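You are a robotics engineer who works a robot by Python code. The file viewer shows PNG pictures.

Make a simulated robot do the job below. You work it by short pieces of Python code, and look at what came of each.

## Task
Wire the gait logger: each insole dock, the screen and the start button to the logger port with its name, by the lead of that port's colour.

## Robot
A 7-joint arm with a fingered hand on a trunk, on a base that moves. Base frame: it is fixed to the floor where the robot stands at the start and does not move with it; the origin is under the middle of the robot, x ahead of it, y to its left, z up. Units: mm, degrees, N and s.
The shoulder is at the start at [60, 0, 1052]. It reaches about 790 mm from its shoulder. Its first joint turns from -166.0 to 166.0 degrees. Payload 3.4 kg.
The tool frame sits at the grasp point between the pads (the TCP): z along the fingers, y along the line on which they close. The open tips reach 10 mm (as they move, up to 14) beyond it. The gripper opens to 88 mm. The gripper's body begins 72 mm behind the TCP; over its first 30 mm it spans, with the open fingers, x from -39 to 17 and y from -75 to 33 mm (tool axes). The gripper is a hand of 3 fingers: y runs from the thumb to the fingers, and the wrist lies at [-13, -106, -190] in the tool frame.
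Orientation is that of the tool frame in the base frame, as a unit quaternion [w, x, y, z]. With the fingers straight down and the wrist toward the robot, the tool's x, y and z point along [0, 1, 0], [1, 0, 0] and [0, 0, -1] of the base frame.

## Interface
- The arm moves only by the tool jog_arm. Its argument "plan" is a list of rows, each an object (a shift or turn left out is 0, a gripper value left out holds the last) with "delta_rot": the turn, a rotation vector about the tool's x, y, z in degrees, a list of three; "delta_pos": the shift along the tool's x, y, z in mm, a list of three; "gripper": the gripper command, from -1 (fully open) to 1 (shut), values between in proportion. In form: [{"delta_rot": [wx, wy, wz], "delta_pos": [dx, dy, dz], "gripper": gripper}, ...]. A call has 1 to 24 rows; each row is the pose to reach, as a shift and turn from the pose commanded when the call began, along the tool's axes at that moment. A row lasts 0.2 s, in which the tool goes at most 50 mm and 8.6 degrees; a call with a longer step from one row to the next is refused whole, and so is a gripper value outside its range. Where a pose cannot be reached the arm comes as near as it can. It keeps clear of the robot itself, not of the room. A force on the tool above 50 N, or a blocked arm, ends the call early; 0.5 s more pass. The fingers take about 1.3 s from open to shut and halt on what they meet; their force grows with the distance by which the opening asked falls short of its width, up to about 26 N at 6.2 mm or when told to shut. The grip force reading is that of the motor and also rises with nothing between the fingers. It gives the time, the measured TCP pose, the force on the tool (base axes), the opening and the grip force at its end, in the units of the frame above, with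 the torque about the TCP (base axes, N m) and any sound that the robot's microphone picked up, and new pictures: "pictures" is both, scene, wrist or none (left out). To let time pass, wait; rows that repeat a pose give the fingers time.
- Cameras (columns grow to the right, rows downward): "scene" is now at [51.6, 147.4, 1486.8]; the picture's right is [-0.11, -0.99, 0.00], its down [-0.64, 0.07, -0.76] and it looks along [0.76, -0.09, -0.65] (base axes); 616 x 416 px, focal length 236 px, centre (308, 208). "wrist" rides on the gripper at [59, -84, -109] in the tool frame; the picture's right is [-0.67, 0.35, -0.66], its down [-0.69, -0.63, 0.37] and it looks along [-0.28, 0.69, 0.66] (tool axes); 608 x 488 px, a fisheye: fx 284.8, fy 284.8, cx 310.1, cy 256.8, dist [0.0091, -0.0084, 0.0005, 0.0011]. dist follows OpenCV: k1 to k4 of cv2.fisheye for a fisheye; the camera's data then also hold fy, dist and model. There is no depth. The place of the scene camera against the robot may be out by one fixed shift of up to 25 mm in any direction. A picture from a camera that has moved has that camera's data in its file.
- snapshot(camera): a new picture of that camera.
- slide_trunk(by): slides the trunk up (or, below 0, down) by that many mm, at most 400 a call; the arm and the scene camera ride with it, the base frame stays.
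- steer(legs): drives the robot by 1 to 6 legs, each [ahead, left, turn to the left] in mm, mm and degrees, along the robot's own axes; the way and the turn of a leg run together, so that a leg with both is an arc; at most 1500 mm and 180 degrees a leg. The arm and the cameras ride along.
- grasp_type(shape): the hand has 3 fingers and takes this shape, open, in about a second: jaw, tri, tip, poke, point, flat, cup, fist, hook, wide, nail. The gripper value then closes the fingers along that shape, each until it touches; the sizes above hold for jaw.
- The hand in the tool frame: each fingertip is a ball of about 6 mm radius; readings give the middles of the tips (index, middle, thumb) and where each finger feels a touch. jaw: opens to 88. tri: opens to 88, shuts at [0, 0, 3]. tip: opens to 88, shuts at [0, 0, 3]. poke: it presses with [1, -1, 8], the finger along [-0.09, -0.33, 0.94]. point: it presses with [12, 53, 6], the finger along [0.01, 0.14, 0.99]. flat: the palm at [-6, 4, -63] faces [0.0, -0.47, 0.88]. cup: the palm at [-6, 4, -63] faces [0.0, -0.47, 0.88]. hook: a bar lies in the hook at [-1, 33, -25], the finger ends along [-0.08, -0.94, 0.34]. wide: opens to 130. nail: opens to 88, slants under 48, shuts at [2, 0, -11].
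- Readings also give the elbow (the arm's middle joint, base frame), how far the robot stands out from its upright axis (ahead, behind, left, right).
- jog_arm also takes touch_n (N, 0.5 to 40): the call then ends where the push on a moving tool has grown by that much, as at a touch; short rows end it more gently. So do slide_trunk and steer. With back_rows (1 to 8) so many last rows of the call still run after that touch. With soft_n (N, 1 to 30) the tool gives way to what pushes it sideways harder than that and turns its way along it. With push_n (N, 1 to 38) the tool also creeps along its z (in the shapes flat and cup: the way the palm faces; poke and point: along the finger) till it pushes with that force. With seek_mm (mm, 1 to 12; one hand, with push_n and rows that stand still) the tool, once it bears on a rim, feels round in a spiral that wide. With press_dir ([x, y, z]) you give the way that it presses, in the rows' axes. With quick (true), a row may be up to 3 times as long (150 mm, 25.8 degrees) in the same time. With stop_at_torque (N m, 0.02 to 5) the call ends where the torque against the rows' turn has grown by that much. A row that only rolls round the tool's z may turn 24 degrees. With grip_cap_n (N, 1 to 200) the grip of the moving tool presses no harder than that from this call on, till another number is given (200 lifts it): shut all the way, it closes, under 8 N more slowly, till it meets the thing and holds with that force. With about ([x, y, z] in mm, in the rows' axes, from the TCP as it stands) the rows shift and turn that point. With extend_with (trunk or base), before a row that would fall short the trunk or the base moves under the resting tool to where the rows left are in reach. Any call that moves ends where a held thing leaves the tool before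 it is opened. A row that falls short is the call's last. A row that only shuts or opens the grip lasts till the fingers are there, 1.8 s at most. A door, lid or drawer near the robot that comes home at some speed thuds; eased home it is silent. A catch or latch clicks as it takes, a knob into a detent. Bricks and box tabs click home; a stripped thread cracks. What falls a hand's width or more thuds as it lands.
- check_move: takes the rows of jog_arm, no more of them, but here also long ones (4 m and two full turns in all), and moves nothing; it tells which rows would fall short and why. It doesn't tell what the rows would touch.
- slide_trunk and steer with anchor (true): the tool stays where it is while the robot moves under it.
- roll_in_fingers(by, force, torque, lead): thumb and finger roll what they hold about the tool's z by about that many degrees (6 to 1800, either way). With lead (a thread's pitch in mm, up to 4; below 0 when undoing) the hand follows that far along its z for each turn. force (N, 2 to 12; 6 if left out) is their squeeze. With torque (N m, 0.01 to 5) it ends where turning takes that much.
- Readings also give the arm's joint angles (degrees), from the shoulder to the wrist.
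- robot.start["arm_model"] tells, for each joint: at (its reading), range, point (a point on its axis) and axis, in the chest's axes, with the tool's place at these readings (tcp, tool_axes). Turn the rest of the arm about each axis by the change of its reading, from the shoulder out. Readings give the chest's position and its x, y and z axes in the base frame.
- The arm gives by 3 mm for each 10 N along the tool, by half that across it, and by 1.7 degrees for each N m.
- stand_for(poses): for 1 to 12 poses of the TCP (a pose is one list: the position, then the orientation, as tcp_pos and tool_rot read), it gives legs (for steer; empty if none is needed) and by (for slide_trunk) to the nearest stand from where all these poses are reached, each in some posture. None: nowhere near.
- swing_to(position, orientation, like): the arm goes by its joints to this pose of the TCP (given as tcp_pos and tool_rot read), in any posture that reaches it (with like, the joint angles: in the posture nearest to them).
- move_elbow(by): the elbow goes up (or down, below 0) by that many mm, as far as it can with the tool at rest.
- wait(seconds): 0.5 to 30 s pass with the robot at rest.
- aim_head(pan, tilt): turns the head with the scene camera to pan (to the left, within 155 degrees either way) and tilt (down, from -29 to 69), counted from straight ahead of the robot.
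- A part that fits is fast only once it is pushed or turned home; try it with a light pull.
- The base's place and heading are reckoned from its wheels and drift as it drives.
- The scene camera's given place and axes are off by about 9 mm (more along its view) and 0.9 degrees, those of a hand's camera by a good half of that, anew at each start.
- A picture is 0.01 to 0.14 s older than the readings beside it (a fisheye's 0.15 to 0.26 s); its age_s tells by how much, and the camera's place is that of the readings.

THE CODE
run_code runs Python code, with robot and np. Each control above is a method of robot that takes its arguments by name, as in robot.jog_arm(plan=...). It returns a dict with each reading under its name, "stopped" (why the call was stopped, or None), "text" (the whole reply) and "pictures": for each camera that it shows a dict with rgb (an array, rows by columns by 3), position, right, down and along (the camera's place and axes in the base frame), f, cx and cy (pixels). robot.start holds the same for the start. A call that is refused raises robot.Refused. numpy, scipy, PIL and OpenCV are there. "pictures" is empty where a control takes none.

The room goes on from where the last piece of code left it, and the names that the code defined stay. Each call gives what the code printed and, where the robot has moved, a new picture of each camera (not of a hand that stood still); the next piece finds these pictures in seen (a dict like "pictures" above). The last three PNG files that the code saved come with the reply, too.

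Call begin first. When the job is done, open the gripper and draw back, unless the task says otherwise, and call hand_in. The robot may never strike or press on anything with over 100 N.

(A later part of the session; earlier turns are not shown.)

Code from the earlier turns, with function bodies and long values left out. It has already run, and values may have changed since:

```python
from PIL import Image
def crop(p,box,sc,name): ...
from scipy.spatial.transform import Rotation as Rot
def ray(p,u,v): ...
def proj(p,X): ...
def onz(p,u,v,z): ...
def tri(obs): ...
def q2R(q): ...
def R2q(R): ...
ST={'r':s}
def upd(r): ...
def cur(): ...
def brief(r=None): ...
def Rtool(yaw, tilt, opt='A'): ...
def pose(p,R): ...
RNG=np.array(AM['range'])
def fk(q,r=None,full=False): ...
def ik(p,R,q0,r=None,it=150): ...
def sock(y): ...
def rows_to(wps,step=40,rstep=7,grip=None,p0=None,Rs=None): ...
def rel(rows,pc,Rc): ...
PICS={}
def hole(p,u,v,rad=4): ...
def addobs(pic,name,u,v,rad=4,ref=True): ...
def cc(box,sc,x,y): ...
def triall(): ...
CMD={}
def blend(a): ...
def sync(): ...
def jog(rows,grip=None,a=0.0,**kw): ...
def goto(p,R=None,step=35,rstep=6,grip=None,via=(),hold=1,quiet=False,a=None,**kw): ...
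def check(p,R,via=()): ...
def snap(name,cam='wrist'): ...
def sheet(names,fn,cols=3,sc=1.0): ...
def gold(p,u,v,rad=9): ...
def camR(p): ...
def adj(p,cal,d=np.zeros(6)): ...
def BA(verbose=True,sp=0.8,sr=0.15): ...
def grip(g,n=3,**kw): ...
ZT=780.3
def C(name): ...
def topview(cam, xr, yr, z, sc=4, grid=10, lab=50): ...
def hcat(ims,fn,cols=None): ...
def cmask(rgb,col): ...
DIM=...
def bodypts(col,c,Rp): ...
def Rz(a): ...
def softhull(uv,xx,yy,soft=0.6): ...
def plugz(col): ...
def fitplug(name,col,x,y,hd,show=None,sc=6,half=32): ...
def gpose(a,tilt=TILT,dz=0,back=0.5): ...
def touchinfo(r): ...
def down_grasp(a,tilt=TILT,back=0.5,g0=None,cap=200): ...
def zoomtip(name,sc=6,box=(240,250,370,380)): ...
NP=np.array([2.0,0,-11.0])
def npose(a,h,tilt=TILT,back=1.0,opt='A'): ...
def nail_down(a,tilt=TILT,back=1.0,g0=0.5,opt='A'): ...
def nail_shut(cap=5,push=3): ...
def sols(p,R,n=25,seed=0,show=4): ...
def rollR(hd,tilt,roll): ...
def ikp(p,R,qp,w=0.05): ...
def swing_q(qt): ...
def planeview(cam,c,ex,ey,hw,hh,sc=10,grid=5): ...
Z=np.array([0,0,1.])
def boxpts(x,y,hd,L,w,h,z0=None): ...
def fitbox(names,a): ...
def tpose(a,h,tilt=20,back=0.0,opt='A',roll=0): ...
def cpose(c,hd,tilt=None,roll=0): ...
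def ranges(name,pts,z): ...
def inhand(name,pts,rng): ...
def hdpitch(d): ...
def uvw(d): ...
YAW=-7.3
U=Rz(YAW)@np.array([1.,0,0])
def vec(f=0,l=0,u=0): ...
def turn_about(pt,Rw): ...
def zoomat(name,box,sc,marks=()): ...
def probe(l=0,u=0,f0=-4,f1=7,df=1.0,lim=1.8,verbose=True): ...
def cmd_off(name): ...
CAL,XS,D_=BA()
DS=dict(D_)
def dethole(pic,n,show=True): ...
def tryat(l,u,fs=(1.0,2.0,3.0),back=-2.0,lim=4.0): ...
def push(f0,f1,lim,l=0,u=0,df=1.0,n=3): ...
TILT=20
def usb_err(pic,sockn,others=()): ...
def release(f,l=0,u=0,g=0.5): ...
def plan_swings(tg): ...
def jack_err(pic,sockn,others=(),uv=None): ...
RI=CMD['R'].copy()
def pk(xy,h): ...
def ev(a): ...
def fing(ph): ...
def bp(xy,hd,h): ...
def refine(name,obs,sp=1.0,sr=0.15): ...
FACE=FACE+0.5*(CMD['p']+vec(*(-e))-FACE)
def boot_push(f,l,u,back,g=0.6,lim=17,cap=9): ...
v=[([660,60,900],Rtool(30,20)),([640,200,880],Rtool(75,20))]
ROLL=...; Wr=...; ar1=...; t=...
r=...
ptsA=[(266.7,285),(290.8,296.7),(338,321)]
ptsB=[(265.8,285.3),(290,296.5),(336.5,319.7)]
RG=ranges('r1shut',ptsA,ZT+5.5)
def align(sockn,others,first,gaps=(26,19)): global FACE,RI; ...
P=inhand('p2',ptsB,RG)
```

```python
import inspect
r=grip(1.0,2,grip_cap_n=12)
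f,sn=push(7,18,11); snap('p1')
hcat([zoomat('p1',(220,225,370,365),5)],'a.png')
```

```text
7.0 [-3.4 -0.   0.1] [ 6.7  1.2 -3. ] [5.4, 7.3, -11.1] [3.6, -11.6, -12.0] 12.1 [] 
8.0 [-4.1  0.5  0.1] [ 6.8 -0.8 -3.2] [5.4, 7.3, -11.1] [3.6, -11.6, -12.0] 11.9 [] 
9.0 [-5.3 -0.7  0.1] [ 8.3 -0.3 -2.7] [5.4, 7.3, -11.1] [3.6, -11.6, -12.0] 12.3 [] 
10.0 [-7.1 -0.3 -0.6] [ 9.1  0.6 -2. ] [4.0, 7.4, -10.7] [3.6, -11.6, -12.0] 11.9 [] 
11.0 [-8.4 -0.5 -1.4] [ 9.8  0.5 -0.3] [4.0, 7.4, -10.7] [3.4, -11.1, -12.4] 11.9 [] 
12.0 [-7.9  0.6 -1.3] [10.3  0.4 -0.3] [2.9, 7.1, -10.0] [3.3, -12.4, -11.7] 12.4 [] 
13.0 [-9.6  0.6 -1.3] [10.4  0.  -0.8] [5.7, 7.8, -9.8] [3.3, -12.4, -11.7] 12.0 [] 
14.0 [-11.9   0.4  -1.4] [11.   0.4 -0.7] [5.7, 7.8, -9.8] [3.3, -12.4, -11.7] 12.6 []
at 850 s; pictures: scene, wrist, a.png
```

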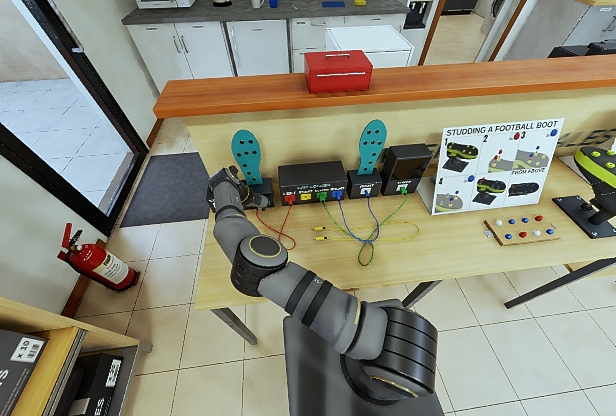

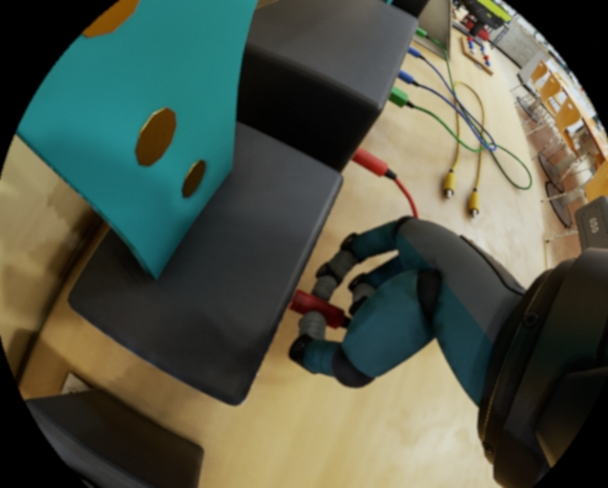

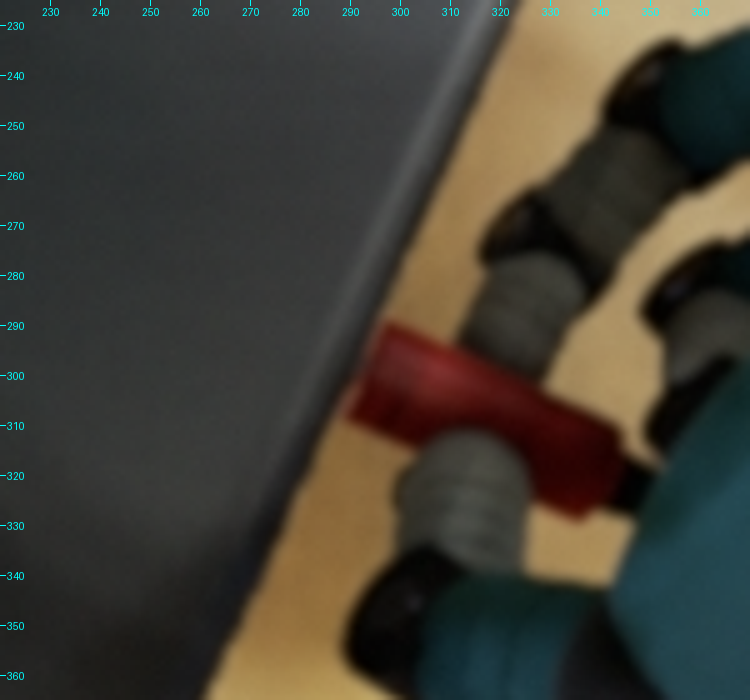

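```python
f,sn=push(15,21,15.5); snap('p2')
hcat([zoomat('p2',(220,225,370,365),5)],'a.png')
```

```text
15.0 [-11.8   0.7  -2. ] [11.3  0.5 -0.8] [5.7, 7.8, -9.8] [3.3, -12.4, -11.7] 11.5 [] 
16.0 [-12.1   0.5  -1.8] [13.   0.6 -1.2] [5.7, 7.8, -9.8] [3.3, -12.4, -11.7] 12.0 [] 
17.0 [-12.7   0.5  -1.2] [12.5 -0.7 -0.3] [5.7, 7.8, -9.8] [3.3, -12.4, -11.7] 11.9 [] 
18.0 [-12.7   0.5  -1.5] [13.6  0.1 -2.5] [5.7, 7.8, -9.8] [3.3, -12.4, -11.7] 11.5 [] 
19.0 [-12.4   0.7  -1.7] [15.6  0.3 -0.7] [5.7, 7.8, -9.8] [3.3, -12.4, -11.7] 11.9 [] 
20.0 [-12.    0.5  -1.7] [15.7  0.3 -0.7] [5.7, 7.8, -9.8] [3.3, -12.4, -11.7] 11.9 [] 
21.0 [-12.    0.8  -1.9] [17.2 -1.1 -2.1] [5.7, 7.8, -9.8] [3.3, -12.4, -11.7] 11.9 []
at 855 s; pictures: scene, wrist, a.png
```

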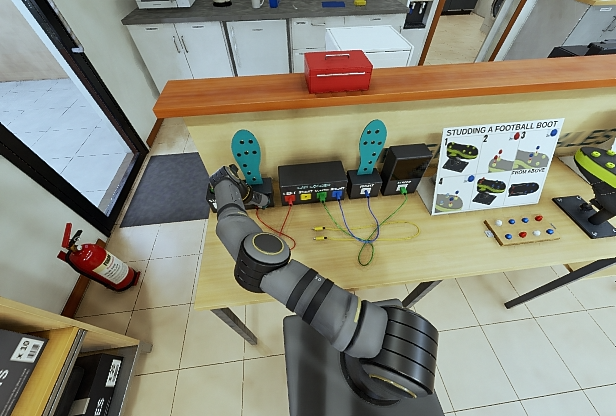

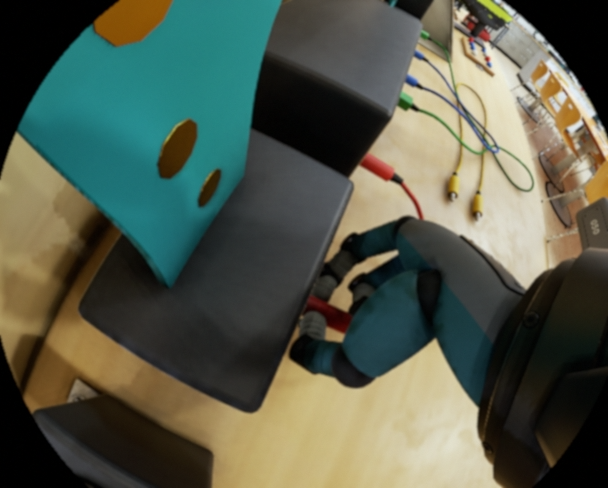

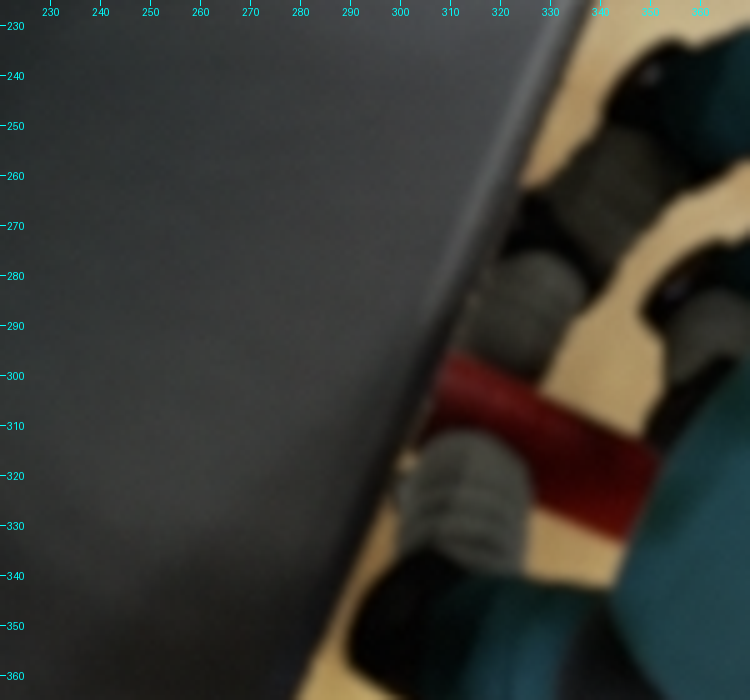

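```python
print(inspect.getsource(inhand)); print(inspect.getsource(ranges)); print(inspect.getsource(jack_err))
print(ptsB,RG,NP)
c=C('p2')
print(type(c), c.keys() if hasattr(c,'keys') else dir(c))
```

```text
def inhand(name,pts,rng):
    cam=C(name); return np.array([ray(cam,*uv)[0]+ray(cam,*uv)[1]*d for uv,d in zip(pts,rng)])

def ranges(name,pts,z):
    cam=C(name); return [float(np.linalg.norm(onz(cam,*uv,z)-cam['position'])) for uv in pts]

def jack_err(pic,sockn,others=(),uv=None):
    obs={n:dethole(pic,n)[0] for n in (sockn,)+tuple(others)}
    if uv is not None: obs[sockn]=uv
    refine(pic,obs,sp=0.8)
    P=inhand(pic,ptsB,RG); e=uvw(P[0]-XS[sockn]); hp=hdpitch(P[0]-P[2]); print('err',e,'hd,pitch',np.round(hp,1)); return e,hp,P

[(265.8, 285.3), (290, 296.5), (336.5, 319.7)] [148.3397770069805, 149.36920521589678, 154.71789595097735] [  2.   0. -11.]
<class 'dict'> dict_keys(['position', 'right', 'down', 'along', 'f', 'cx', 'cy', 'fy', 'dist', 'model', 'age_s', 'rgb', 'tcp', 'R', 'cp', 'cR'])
at 855 s; pictures: none, as the robot has not moved
```

```python
P=inhand('p2',ptsB,RG); cam=C('p2')
pinch=cam['tcp']+cam['R']@np.array([4.5,-2,-11])
print([uvw(p-pinch).round(1) for p in P], np.linalg.norm(P[1]-P[2]), np.linalg.norm(P[0]-P[1]))
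P2=inhand('p2',[(306.5,304.5)],[151]); print(uvw(P2[0]-pinch).round(1), uvw(P2[0]-XS['dLeft']))
```

```text
[array([29.8,  0.4, -0.6]), array([15.9, -0. , -0.6]), array([-12.2,   0.4,  -0.4])] 28.08795110602135 13.909597685697259
[ 6.1 -0.2 -0.8] [-5.27 -2.06 -0.31]
at 855 s; pictures: none, as the robot has not moved
```

```python
f,sn=boot_push(21,0,0,27.5); print(f,sn)
```

```text
16 [-0.25  0.48 -0.55]
['fingertips: [[2.4, 14.8, -10.0], [-6.5, -3.1, -40.3], [1.2, -16.6, -12.5]]'] [-1.43  0.12 -0.4 ]
None ['fingertips: [[2.4, 14.8, -10.0], [-7.9, -3.0, -39.7], [1.2, -16.6, -12.5]]']
t 865.1 tcp [783.2, 191.5, 814.1] q [-0.133, 0.966, -0.142, 0.173] F [-2.8, -1.3, -0.5] T [0.05, 0.04, -0.1] w 0.7 ff 9.2 stop None
['fingertips: [[8.6, 4.5, -8.8], [-7.1, -2.6, -44.5], [2.8, -8.5, -11.7]]', 'touch: [[10.8, 0.7, -6.3], -, [3.8, -5.3, -9.2]]']
-10.5 [-4.4 -1.5  0. ] [-11.8  -0.7  -1.8] [8.6, 4.5, -8.8] [2.8, -8.5, -11.7] 9.3 [] 
-9.5 [-5.3 -1.8 -0.2] [-11.8  -0.7  -1.8] [8.6, 4.5, -8.8] [2.8, -8.5, -11.7] 9.0 [] 
-8.5 [-6.4 -1.7 -0.4] [-11.5  -0.6  -1.9] [8.6, 4.5, -8.8] [2.8, -8.5, -11.7] 9.0 [] 
-7.5 [-9.3 -1.8  0.5] [-12.2  -0.6  -1.8] [8.3, 4.9, -9.6] [2.8, -8.5, -11.7] 8.6 [] 
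-6.5 [-10.8  -2.6  -0.2] [-12.2  -0.4  -1.3] [8.3, 4.9, -9.6] [2.8, -8.5, -11.7] 9.5 [] 
-5.5 [-12.3  -3.   -0.4] [-11.7  -0.4  -1.5] [8.3, 4.9, -9.6] [2.8, -8.5, -11.7] 9.0 [] 
-4.5 [-9.2 -2.6  0. ] [-8.3 -0.9 -2. ] [8.3, 4.9, -9.6] [2.8, -8.5, -11.7] 8.5 [] 
-3.5 [-9.9 -1.6  0.1] [-7.6 -0.6 -1.7] [8.3, 4.9, -9.6] [2.4, -8.7, -12.4] 9.0 ['heard: snap'] 
-3.5 True
at 872 s; pictures: scene, wrist, a.png
```

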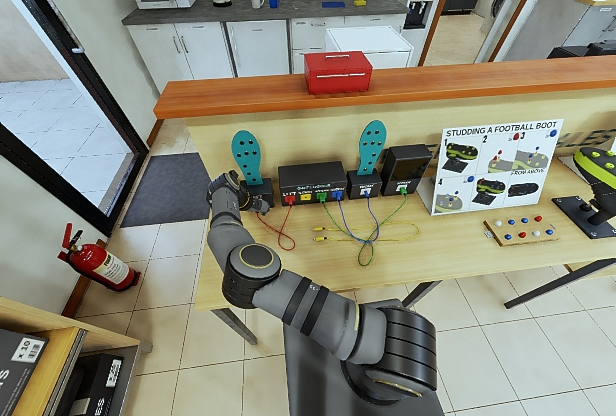

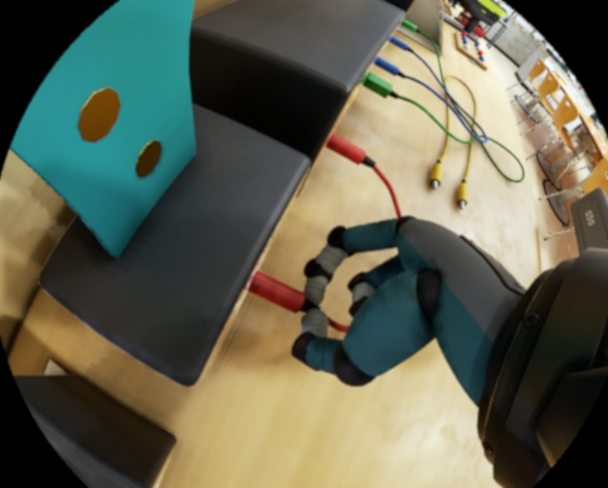

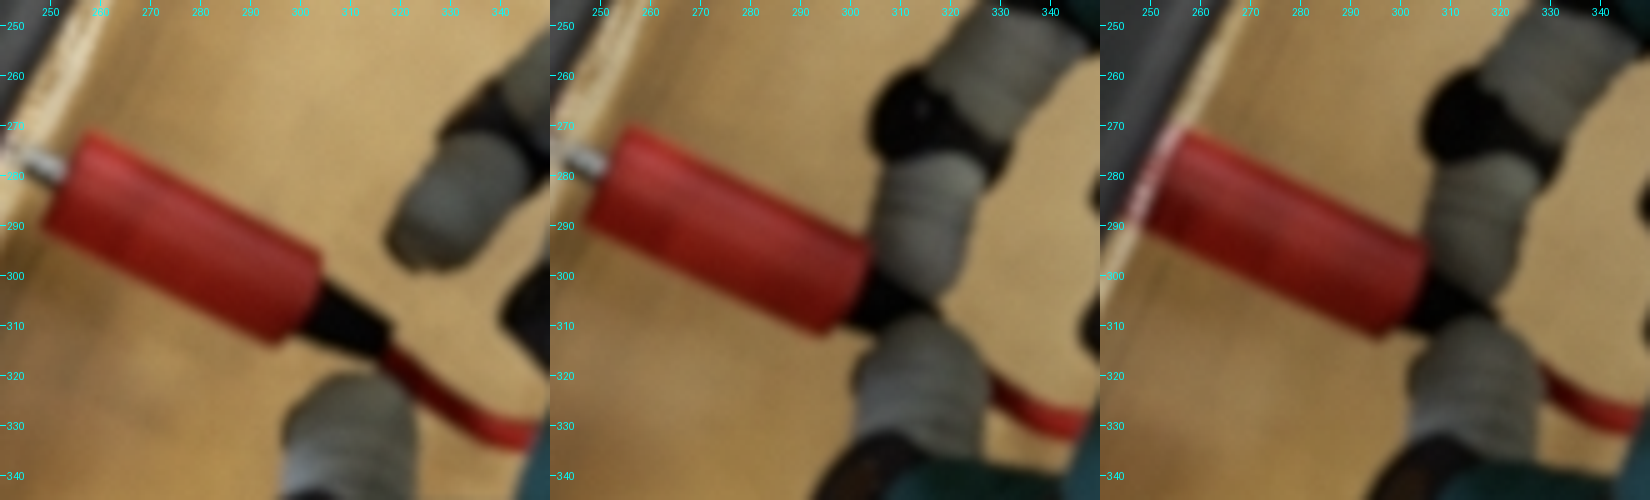

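```python
r=release(f,0,0,g=0.55); brief(); print(r['joint angles']); snap('afterred2')
```

```text
extra -2.5 [-11.7  -2.4   0.4]
relaxed at -6.5 [-2.9 -1.9 -0.1]
[-0.8 -0.6  0.1] ['fingertips: [[2.2, 16.0, -10.4], [-7.0, -2.4, -40.1], [2.2, -17.9, -11.3]]']
None ['fingertips: [[2.2, 16.0, -10.4], [-7.0, -2.4, -40.1], [2.2, -17.9, -11.3]]']
t 879.3 tcp [747.9, 181.6, 869.9] q [-0.134, 0.966, -0.139, 0.172] F [0.6, 0.0, -0.6] T [0.0, 0.02, 0.0] w 20.2 ff 0.0 stop None
[-75.6, 67.0, -66.6, 78.5, 36.4, 65.8, 121.1]
at 880 s; pictures: scene, wrist
```

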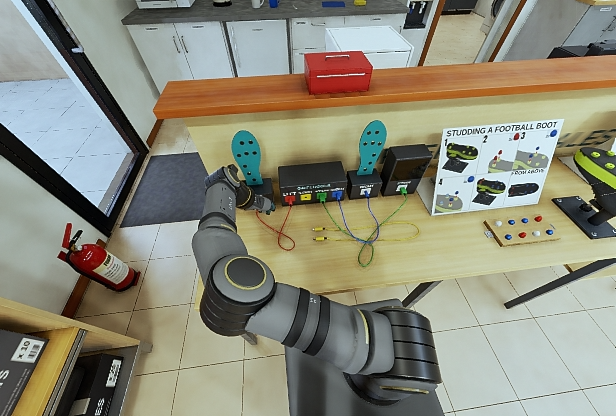

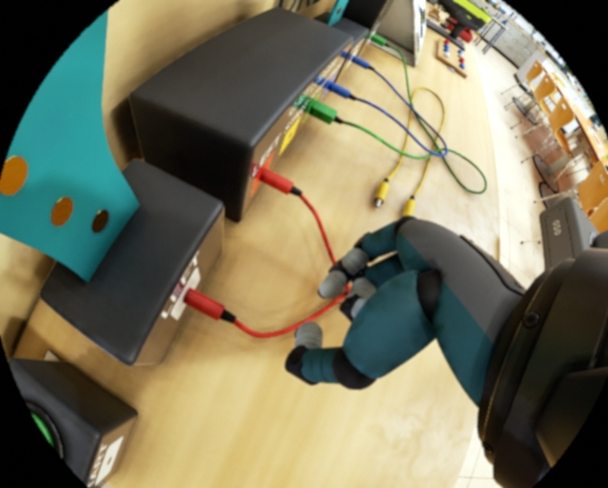

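```python
a=[643,3,81]
p1,R1=cpose([680,100,930],20)
pp,RR=npose(a,110,20,back=60)
check(pp,RR,via=[(p1,R1)])
```

```text
every row is in reach
fingertips at the last pose, as now bent (base frame): [[648.0, -59.0, 889.0], [627.0, -74.0, 914.0], [616.0, -54.0, 890.0]]
at 880 s; pictures: scene, wrist
```

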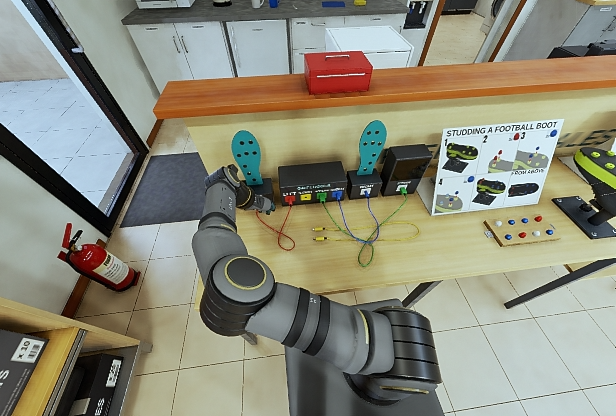

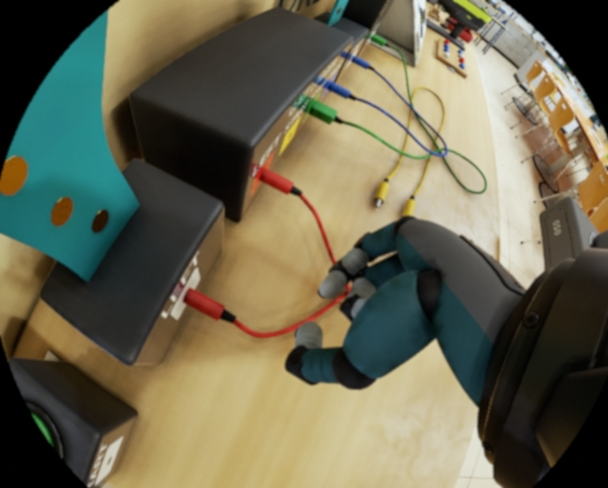

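```python
r=goto(pp,RR,via=[(p1,R1)],step=30,rstep=6); snap('yv0'); snap('sc','scene')
topview(C('yv0'),(520,820),(-400,200),ZT+2,sc=2.5).save('a.png')
```

```text
t 884.0 tcp [632.7, -56.9, 878.2] q [-0.113, 0.75, 0.639, 0.132] F [0.4, 1.1, 0.5] T [0.01, 0.03, -0.02] w 20.2 ff 0.2 stop None
   err [-1.2 -2.5 -1.1] [ 0.   0.  -0.1] J [-24.5, 13.6, -43.0, 139.4, -79.4, -32.7, 83.5] elb [360.7, -2.3, 1299.2]
at 884 s; pictures: scene, wrist, a.png
```

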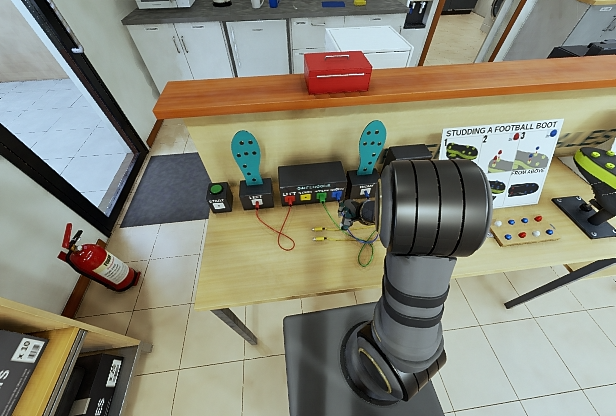

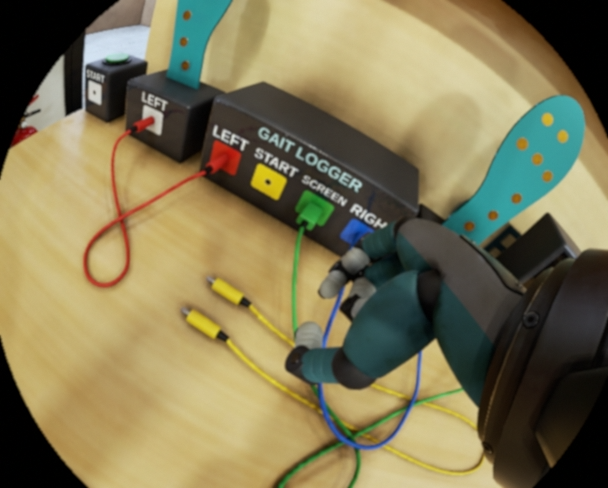

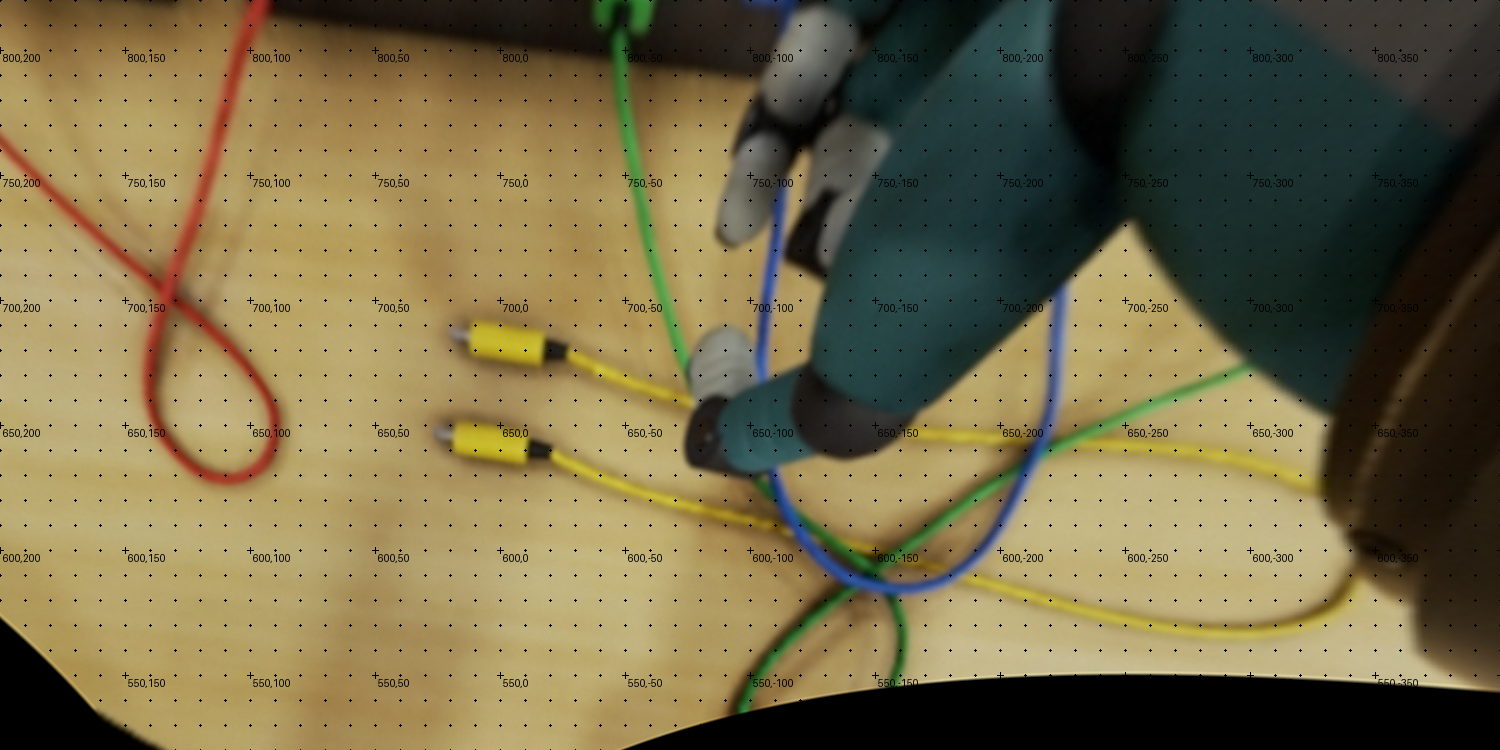

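```python
a2,im2=fitplug('yv0','yellow',643,3,81) if 'yellow' in DIM else (None,None)
print(DIM.keys(),a2)
print(ST['r'].keys()); print(ST['r']['text'])
```

```text
dict_keys(['y', 'b', 'r', 'g']) None
dict_keys(['stopped', 'text', 'time_s', 'tcp_pos', 'tool_rot', 'ft_force', 'mean force', 'torque', 'gripper_width', 'finger_force', 'shape', 'fingertips', 'joint angles', 'elbow', 'trunk travel left (down, up)', 'robot x, y, heading', 'stands out', 'chest position', 'chest axes', 'head pan, tilt', 'pictures'])
time_s: 884.5
tcp_pos: [632.7, -57.2, 878.1]
tool_rot: [-0.113, 0.75, 0.638, 0.133]
ft_force: [0.4, -1.2, 0.4]
mean force: [-0.53, -0.03, 0.26]
torque: [-0.01, -0.01, -0.02]
gripper_width: 20.2
finger_force: 0.1
shape: nail
fingertips: [[2.2, 16.0, -10.4], [-7.0, -2.4, -40.1], [2.2, -17.9, -11.3]]
joint angles: [-24.6, 13.7, -43.1, 139.4, -79.4, -32.7, 83.6]
elbow: [360.7, -2.3, 1299.2]
trunk travel left (down, up): [-523.0, 67.0]
robot x, y, heading: [214.5, -1.8, -6.0]
stands out: [474.0, 263.0, 273.0, 268.0]
chest position: [213.3, -2.7, 1052.2]
chest axes: [[0.9946, -0.104, 0.0004], [0.104, 0.9946, -0.0005], [-0.0004, 0.0005, 1.0]]
head pan, tilt: [-8.0, 52.0]
at 884 s; pictures: none, as the robot has not moved
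```

```python
a2,im2=fitplug('yv0','y',643,3,81); a1,im1=fitplug('yv0','y',681,-3,81); print(a1,a2); hcat([im1,im2],'a.png')
print(RNG, DIM['y'])
for roll in (0,20,30,40,50):
    p_,R_=cpose(XS['dStart']-8*U,YAW,roll=roll)
    print('roll',roll,'wrist',(p_+R_@[-13,-106,-190]).round(0)); sols(p_,R_,n=12,show=2)
    q,e=ikp(p_,R_,np.array([-70,55,-60,100,25,45,100.]),w=0.05); print('   pref',q.round(0),round(e,1))
```

```text
[680.08  -3.48  80.66] [640.87   2.82  80.75]
[[-164.  164.]
 [ -84.  118.]
 [-147.  147.]
 [   2.  147.]
 [-164.  164.]
 [-115.  115.]
 [-172.  172.]] {'L': 28.5, 'r': 6.0, 'pin': 9.0, 'pr': 2.75}
roll 0 wrist [773. 436. 987.]
   pref [-54.  92. -60.  14.  23.  82. 142.] 66.6
roll 20 wrist [ 765.  374. 1014.]
   pref [-50.  90. -54.  14.  30.  75. 143.] 34.8
roll 30 wrist [ 761.  341. 1019.]
   pref [-48.  89. -51.  14.  34.  71. 142.] 18.9
roll 40 wrist [ 757.  307. 1017.]
   pref [-46.  87. -47.  17.  39.  67. 140.] 3.4
roll 50 wrist [ 753.  274. 1010.]
    m 39 [-48.  75. -31.  41.  35.  50. 131.] [ 478.  150. 1091.]
    m 9 [-15.  89.  75.  41. -86.  64. 163.] [ 525.   64. 1050.]
   pref [-51.  77. -41.  41.  47.  52. 127.] 0.2
at 884 s; pictures: a.png
```

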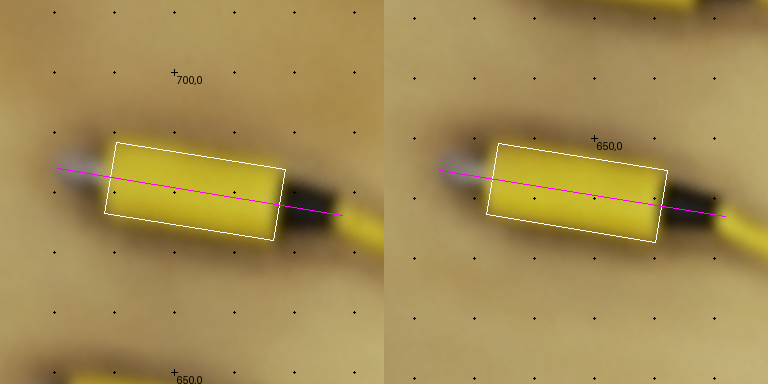

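```python
pp,RR=npose(a2,48,20,back=30)
t=check(pp,RR)
if 'every row' in t:
    r=goto(pp,RR,step=20,grip=0.5); snap('y2h'); DS['y2h']=0.6*cmd_off('y2h')
    a2,im2=fitplug('y2h','y',*a2); a1,im1=fitplug('y2h','y',*a1); print(a2,a1); hcat([im2,im1],'a.png')
    # dry-check of the whole way
    way=[npose(a2,6,20,back=2.5),npose(a2,30,20,back=2.5),cpose([625,120,ZT+35],85),cpose([650,240,ZT+40],60,roll=20),cpose([700,310,ZT+44],25,roll=40),cpose(XS['dStart']-75*U,YAW,roll=50),cpose(XS['dStart']-10*U,YAW,roll=50)]
    check(*way[-1],via=way[:-1])
    q=np.array(ST['r']['joint angles'])
    for p_,R_ in way:
        q,e=ikp(p_,R_,q); print(q.round(0),round(e,1))
```

```text
every row is in reach
fingertips at the last pose, as now bent (base frame): [[651.0, -28.0, 827.0], [629.0, -44.0, 852.0], [619.0, -24.0, 828.0]]
t 886.2 tcp [637.1, -24.3, 816.5] q [-0.113, 0.75, 0.638, 0.133] F [-0.9, 0.2, 0.4] T [0.02, 0.0, 0.01] w 21.2 ff 0.0 stop None
   err [ 0.7  0.6 -0.8] [ 0.1 -0.   0. ] J [-27.9, 29.1, -38.3, 139.5, -54.1, -40.1, 68.6] elb [420.2, 27.4, 1262.1]
[642.18   2.96  81.25] [681.87  -3.74  80.49]
every row is in reach
fingertips at the last pose, as now bent (base frame): [[830.0, 312.0, 811.0], [811.0, 308.0, 842.0], [833.0, 333.0, 838.0]]
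[-31.  40. -34. 137. -41. -44.  64.] 0.0
[-31.  33. -35. 139. -45. -40.  66.] 0.0
[-53.  30. -32. 141. -23. -31.  61.] 0.1
[-56.  34. -18. 115.  -2.  11.  79.] 0.1
[-52.  46. -14.  89.  16.  31. 103.] 0.1
[-54.  58. -21.  70.  24.  36. 134.] 0.1
[-45.  73. -21.  42.  24.  49. 134.] 0.1
at 887 s; pictures: scene, wrist, a.png
```

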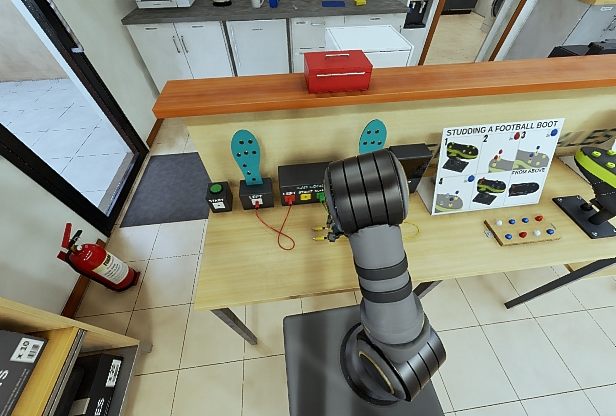

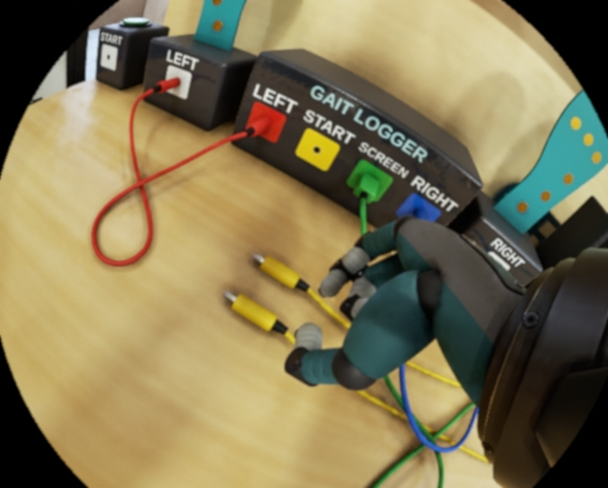

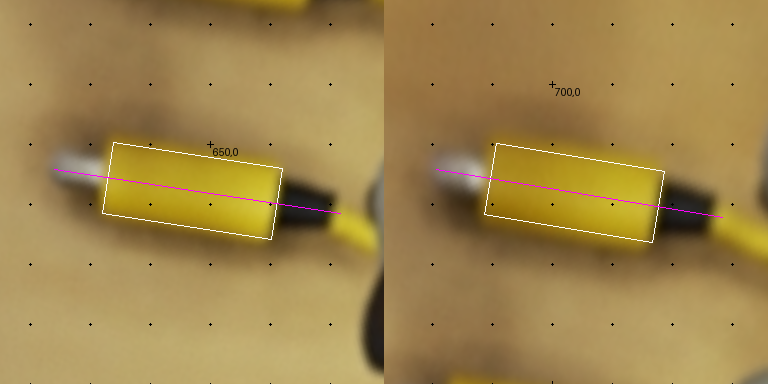

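```python
r=nail_down(a2,20,back=3,g0=0.5); snap('y2d')
hcat([zoomat('y2d',(230,210,400,380),4)],'a.png')
```

```text
down to h 4.5 F [0.22, -0.61, 4.38] ['fingertips: [[2.2, 17.4, -10.6], [-7.0, -2.4, -40.1], [2.0, -17.2, -11.3]]', 'touch: [[-2.4, 12.0, -5.1], -, [-0.8, -17.9, -5.9]]'] [640.5, 1.3, 776.4] 22.1
at 896 s; pictures: scene, wrist, a.png
```

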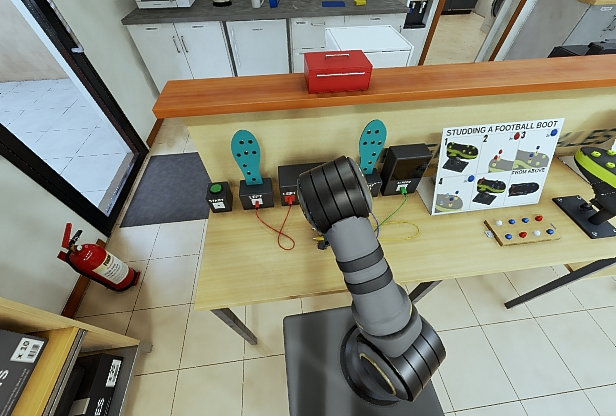

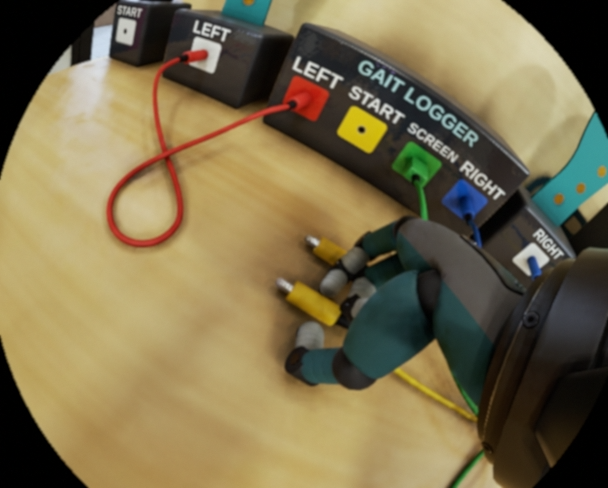

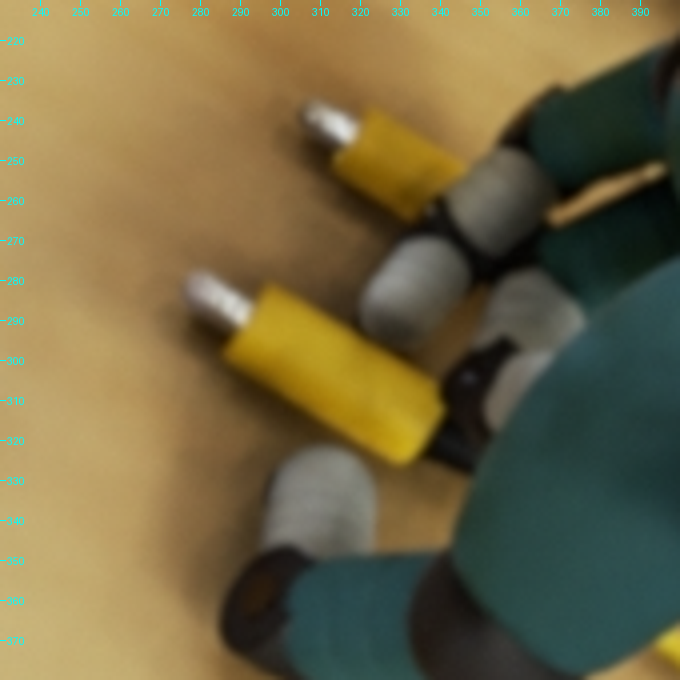

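```python
r=nail_shut(); snap('y2shut')
r=goto(CMD['p']+[0,0,20],CMD['R'],step=6,quiet=True); print(touchinfo(r))
r=grip(1.0,4,grip_cap_n=10); brief(); print(touchinfo(r)); snap('y2up')
hcat([zoomat(n,(255,265,355,350),6) for n in ('y2shut','y2up')],'a.png')
```

```text
t 897.6 tcp [641.6, 1.5, 775.8] q [-0.112, 0.747, 0.641, 0.133] F [0.7, 1.1, 3.8] T [-0.06, 0.0, 0.0] w 8.7 ff 3.3 stop None
['fingertips: [[3.2, 8.7, -11.2], [-6.8, -2.6, -44.2], [1.7, -12.1, -11.4]]', 'touch: [[-0.8, 7.7, -8.5], -, [1.2, -9.0, -9.5]]']
['fingertips: [[2.5, 7.8, -10.2], [-6.1, -3.5, -45.5], [1.8, -13.2, -11.1]]', 'touch: [[3.1, 3.9, -10.0], -, [2.1, -8.5, -9.6]]']
t 900.3 tcp [640.4, 2.1, 792.8] q [-0.112, 0.748, 0.642, 0.13] F [-0.5, -0.8, 0.3] T [-0.02, -0.01, 0.0] w 6.5 ff 4.9 stop None
['fingertips: [[2.5, 7.8, -10.2], [-7.6, -3.7, -47.0], [2.6, -11.6, -12.5]]', 'touch: [[2.6, 3.8, -10.2], -, [2.4, -8.1, -10.3]]']
at 901 s; pictures: scene, wrist, a.png
```

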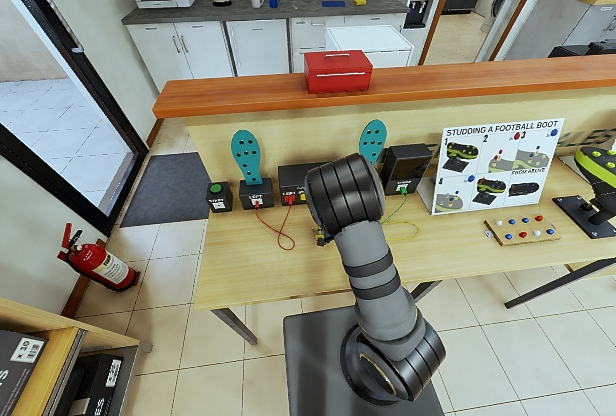

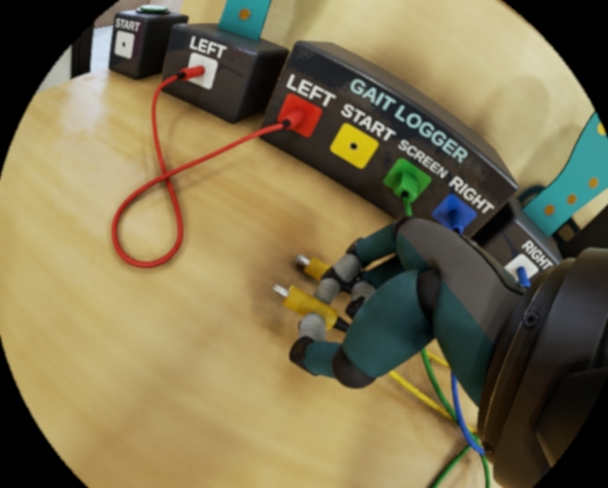

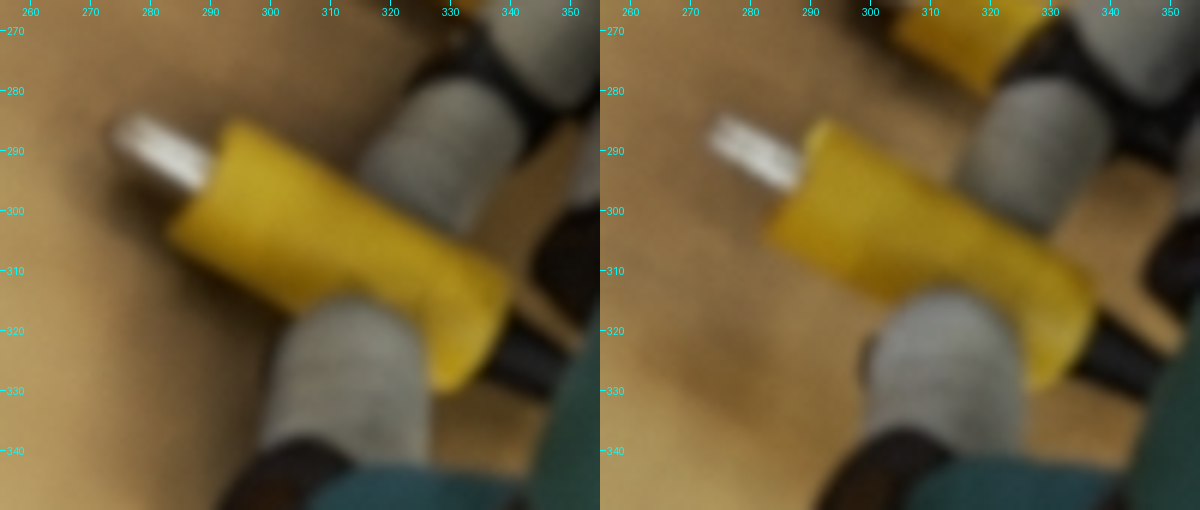

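```python
r=grip(1.0,5,grip_cap_n=10); brief(); print(touchinfo(r))
p_,R_=cpose([628,70,ZT+32],88)
r=goto(p_,R_,step=10,rstep=3); print(touchinfo(r)); snap('y2m1')
hcat([zoomat(n,(255,265,355,350),6) for n in ('y2up','y2m1')],'a.png')
```

```text
t 901.9 tcp [640.4, 2.1, 792.8] q [-0.112, 0.748, 0.642, 0.13] F [-0.2, 0.0, -0.5] T [-0.01, 0.04, 0.01] w 6.5 ff 5.0 stop None
['fingertips: [[2.5, 7.8, -10.2], [-7.6, -3.7, -47.0], [1.9, -11.6, -11.1]]', 'touch: [[3.7, 4.4, -9.9], -, [2.9, -7.9, -9.5]]']
t 904.1 tcp [627.8, 72.5, 799.5] q [-0.122, 0.709, 0.684, 0.123] F [0.4, 0.3, -0.5] T [0.0, 0.0, -0.04] w 6.5 ff 4.8 stop None
   err [-0.3  0.6 -1.8] [-0.   0.3 -0. ] J [-39.3, 30.3, -30.6, 141.3, -38.0, -37.2, 61.1] elb [415.3, 63.9, 1261.0]
['fingertips: [[2.5, 7.8, -10.2], [-7.6, -3.7, -47.0], [1.9, -11.6, -11.1]]', 'touch: [[2.6, 4.0, -10.1], -, [2.0, -8.1, -9.8]]']
at 905 s; pictures: scene, wrist, a.png
```

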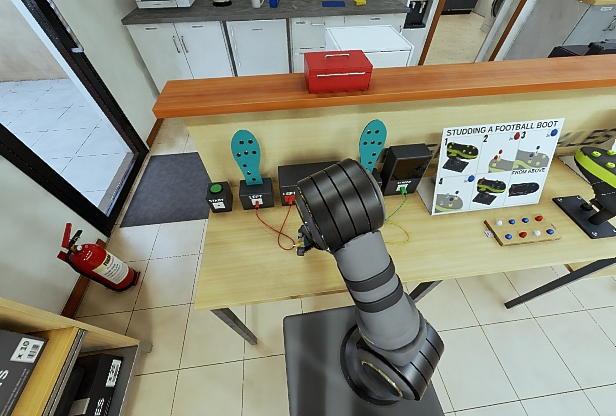

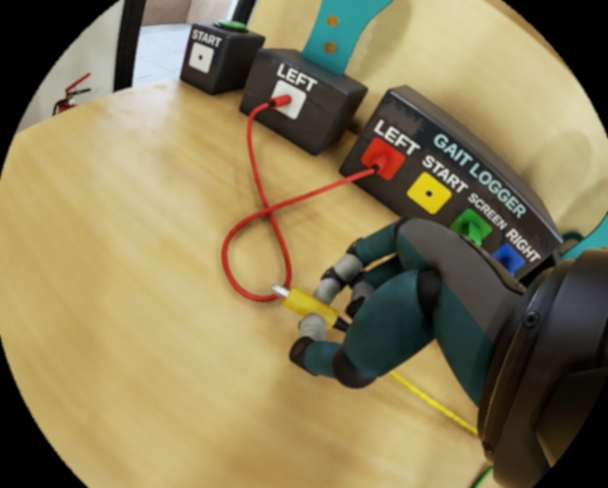

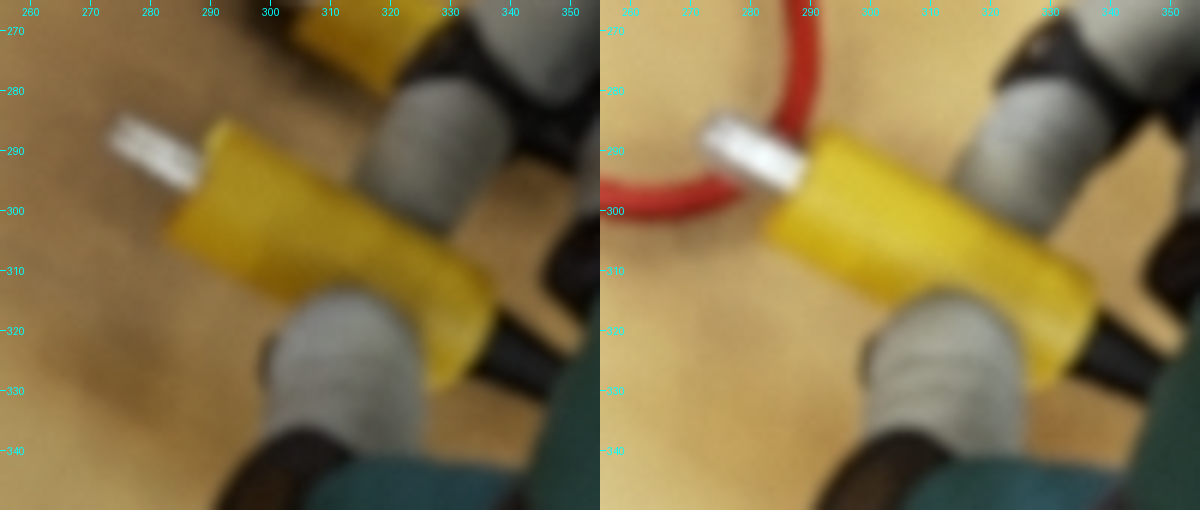

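```python
way=[cpose([612,140,ZT+36],88),cpose([615,200,ZT+36],80),cpose([635,270,ZT+38],68,roll=8)]
r=goto(*way[-1],via=way[:-1],step=10,rstep=3); print(touchinfo(r)); snap('y2m2'); snap('sc','scene')
hcat([zoomat(n,(255,265,355,350),6) for n in ('y2m1','y2m2')],'a.png')
crop('sc',(200,150,440,290),5).save('b.png') if False else Image.fromarray(PICS['sc']['rgb']).crop((200,150,440,290)).resize((1200,700),Image.BICUBIC).save('b.png')
```

```text
t 909.9 tcp [634.1, 272.4, 806.7] q [-0.152, 0.821, 0.54, 0.105] F [0.0, 0.7, -1.0] T [0.03, 0.04, 0.05] w 6.5 ff 3.5 stop None
   err [-0.2  0.1 -0.7] [-0.2 -0.1  0.1] J [-85.3, 41.7, -39.8, 117.8, 25.6, 2.7, 57.9] elb [328.4, 177.0, 1226.9]
['fingertips: [[2.5, 7.8, -10.2], [-7.6, -3.7, -47.0], [2.2, -11.6, -11.6]]', 'touch: [[2.6, 3.6, -10.3], -, [2.1, -7.9, -10.4]]']
at 911 s; pictures: scene, wrist, a.png, b.png
```

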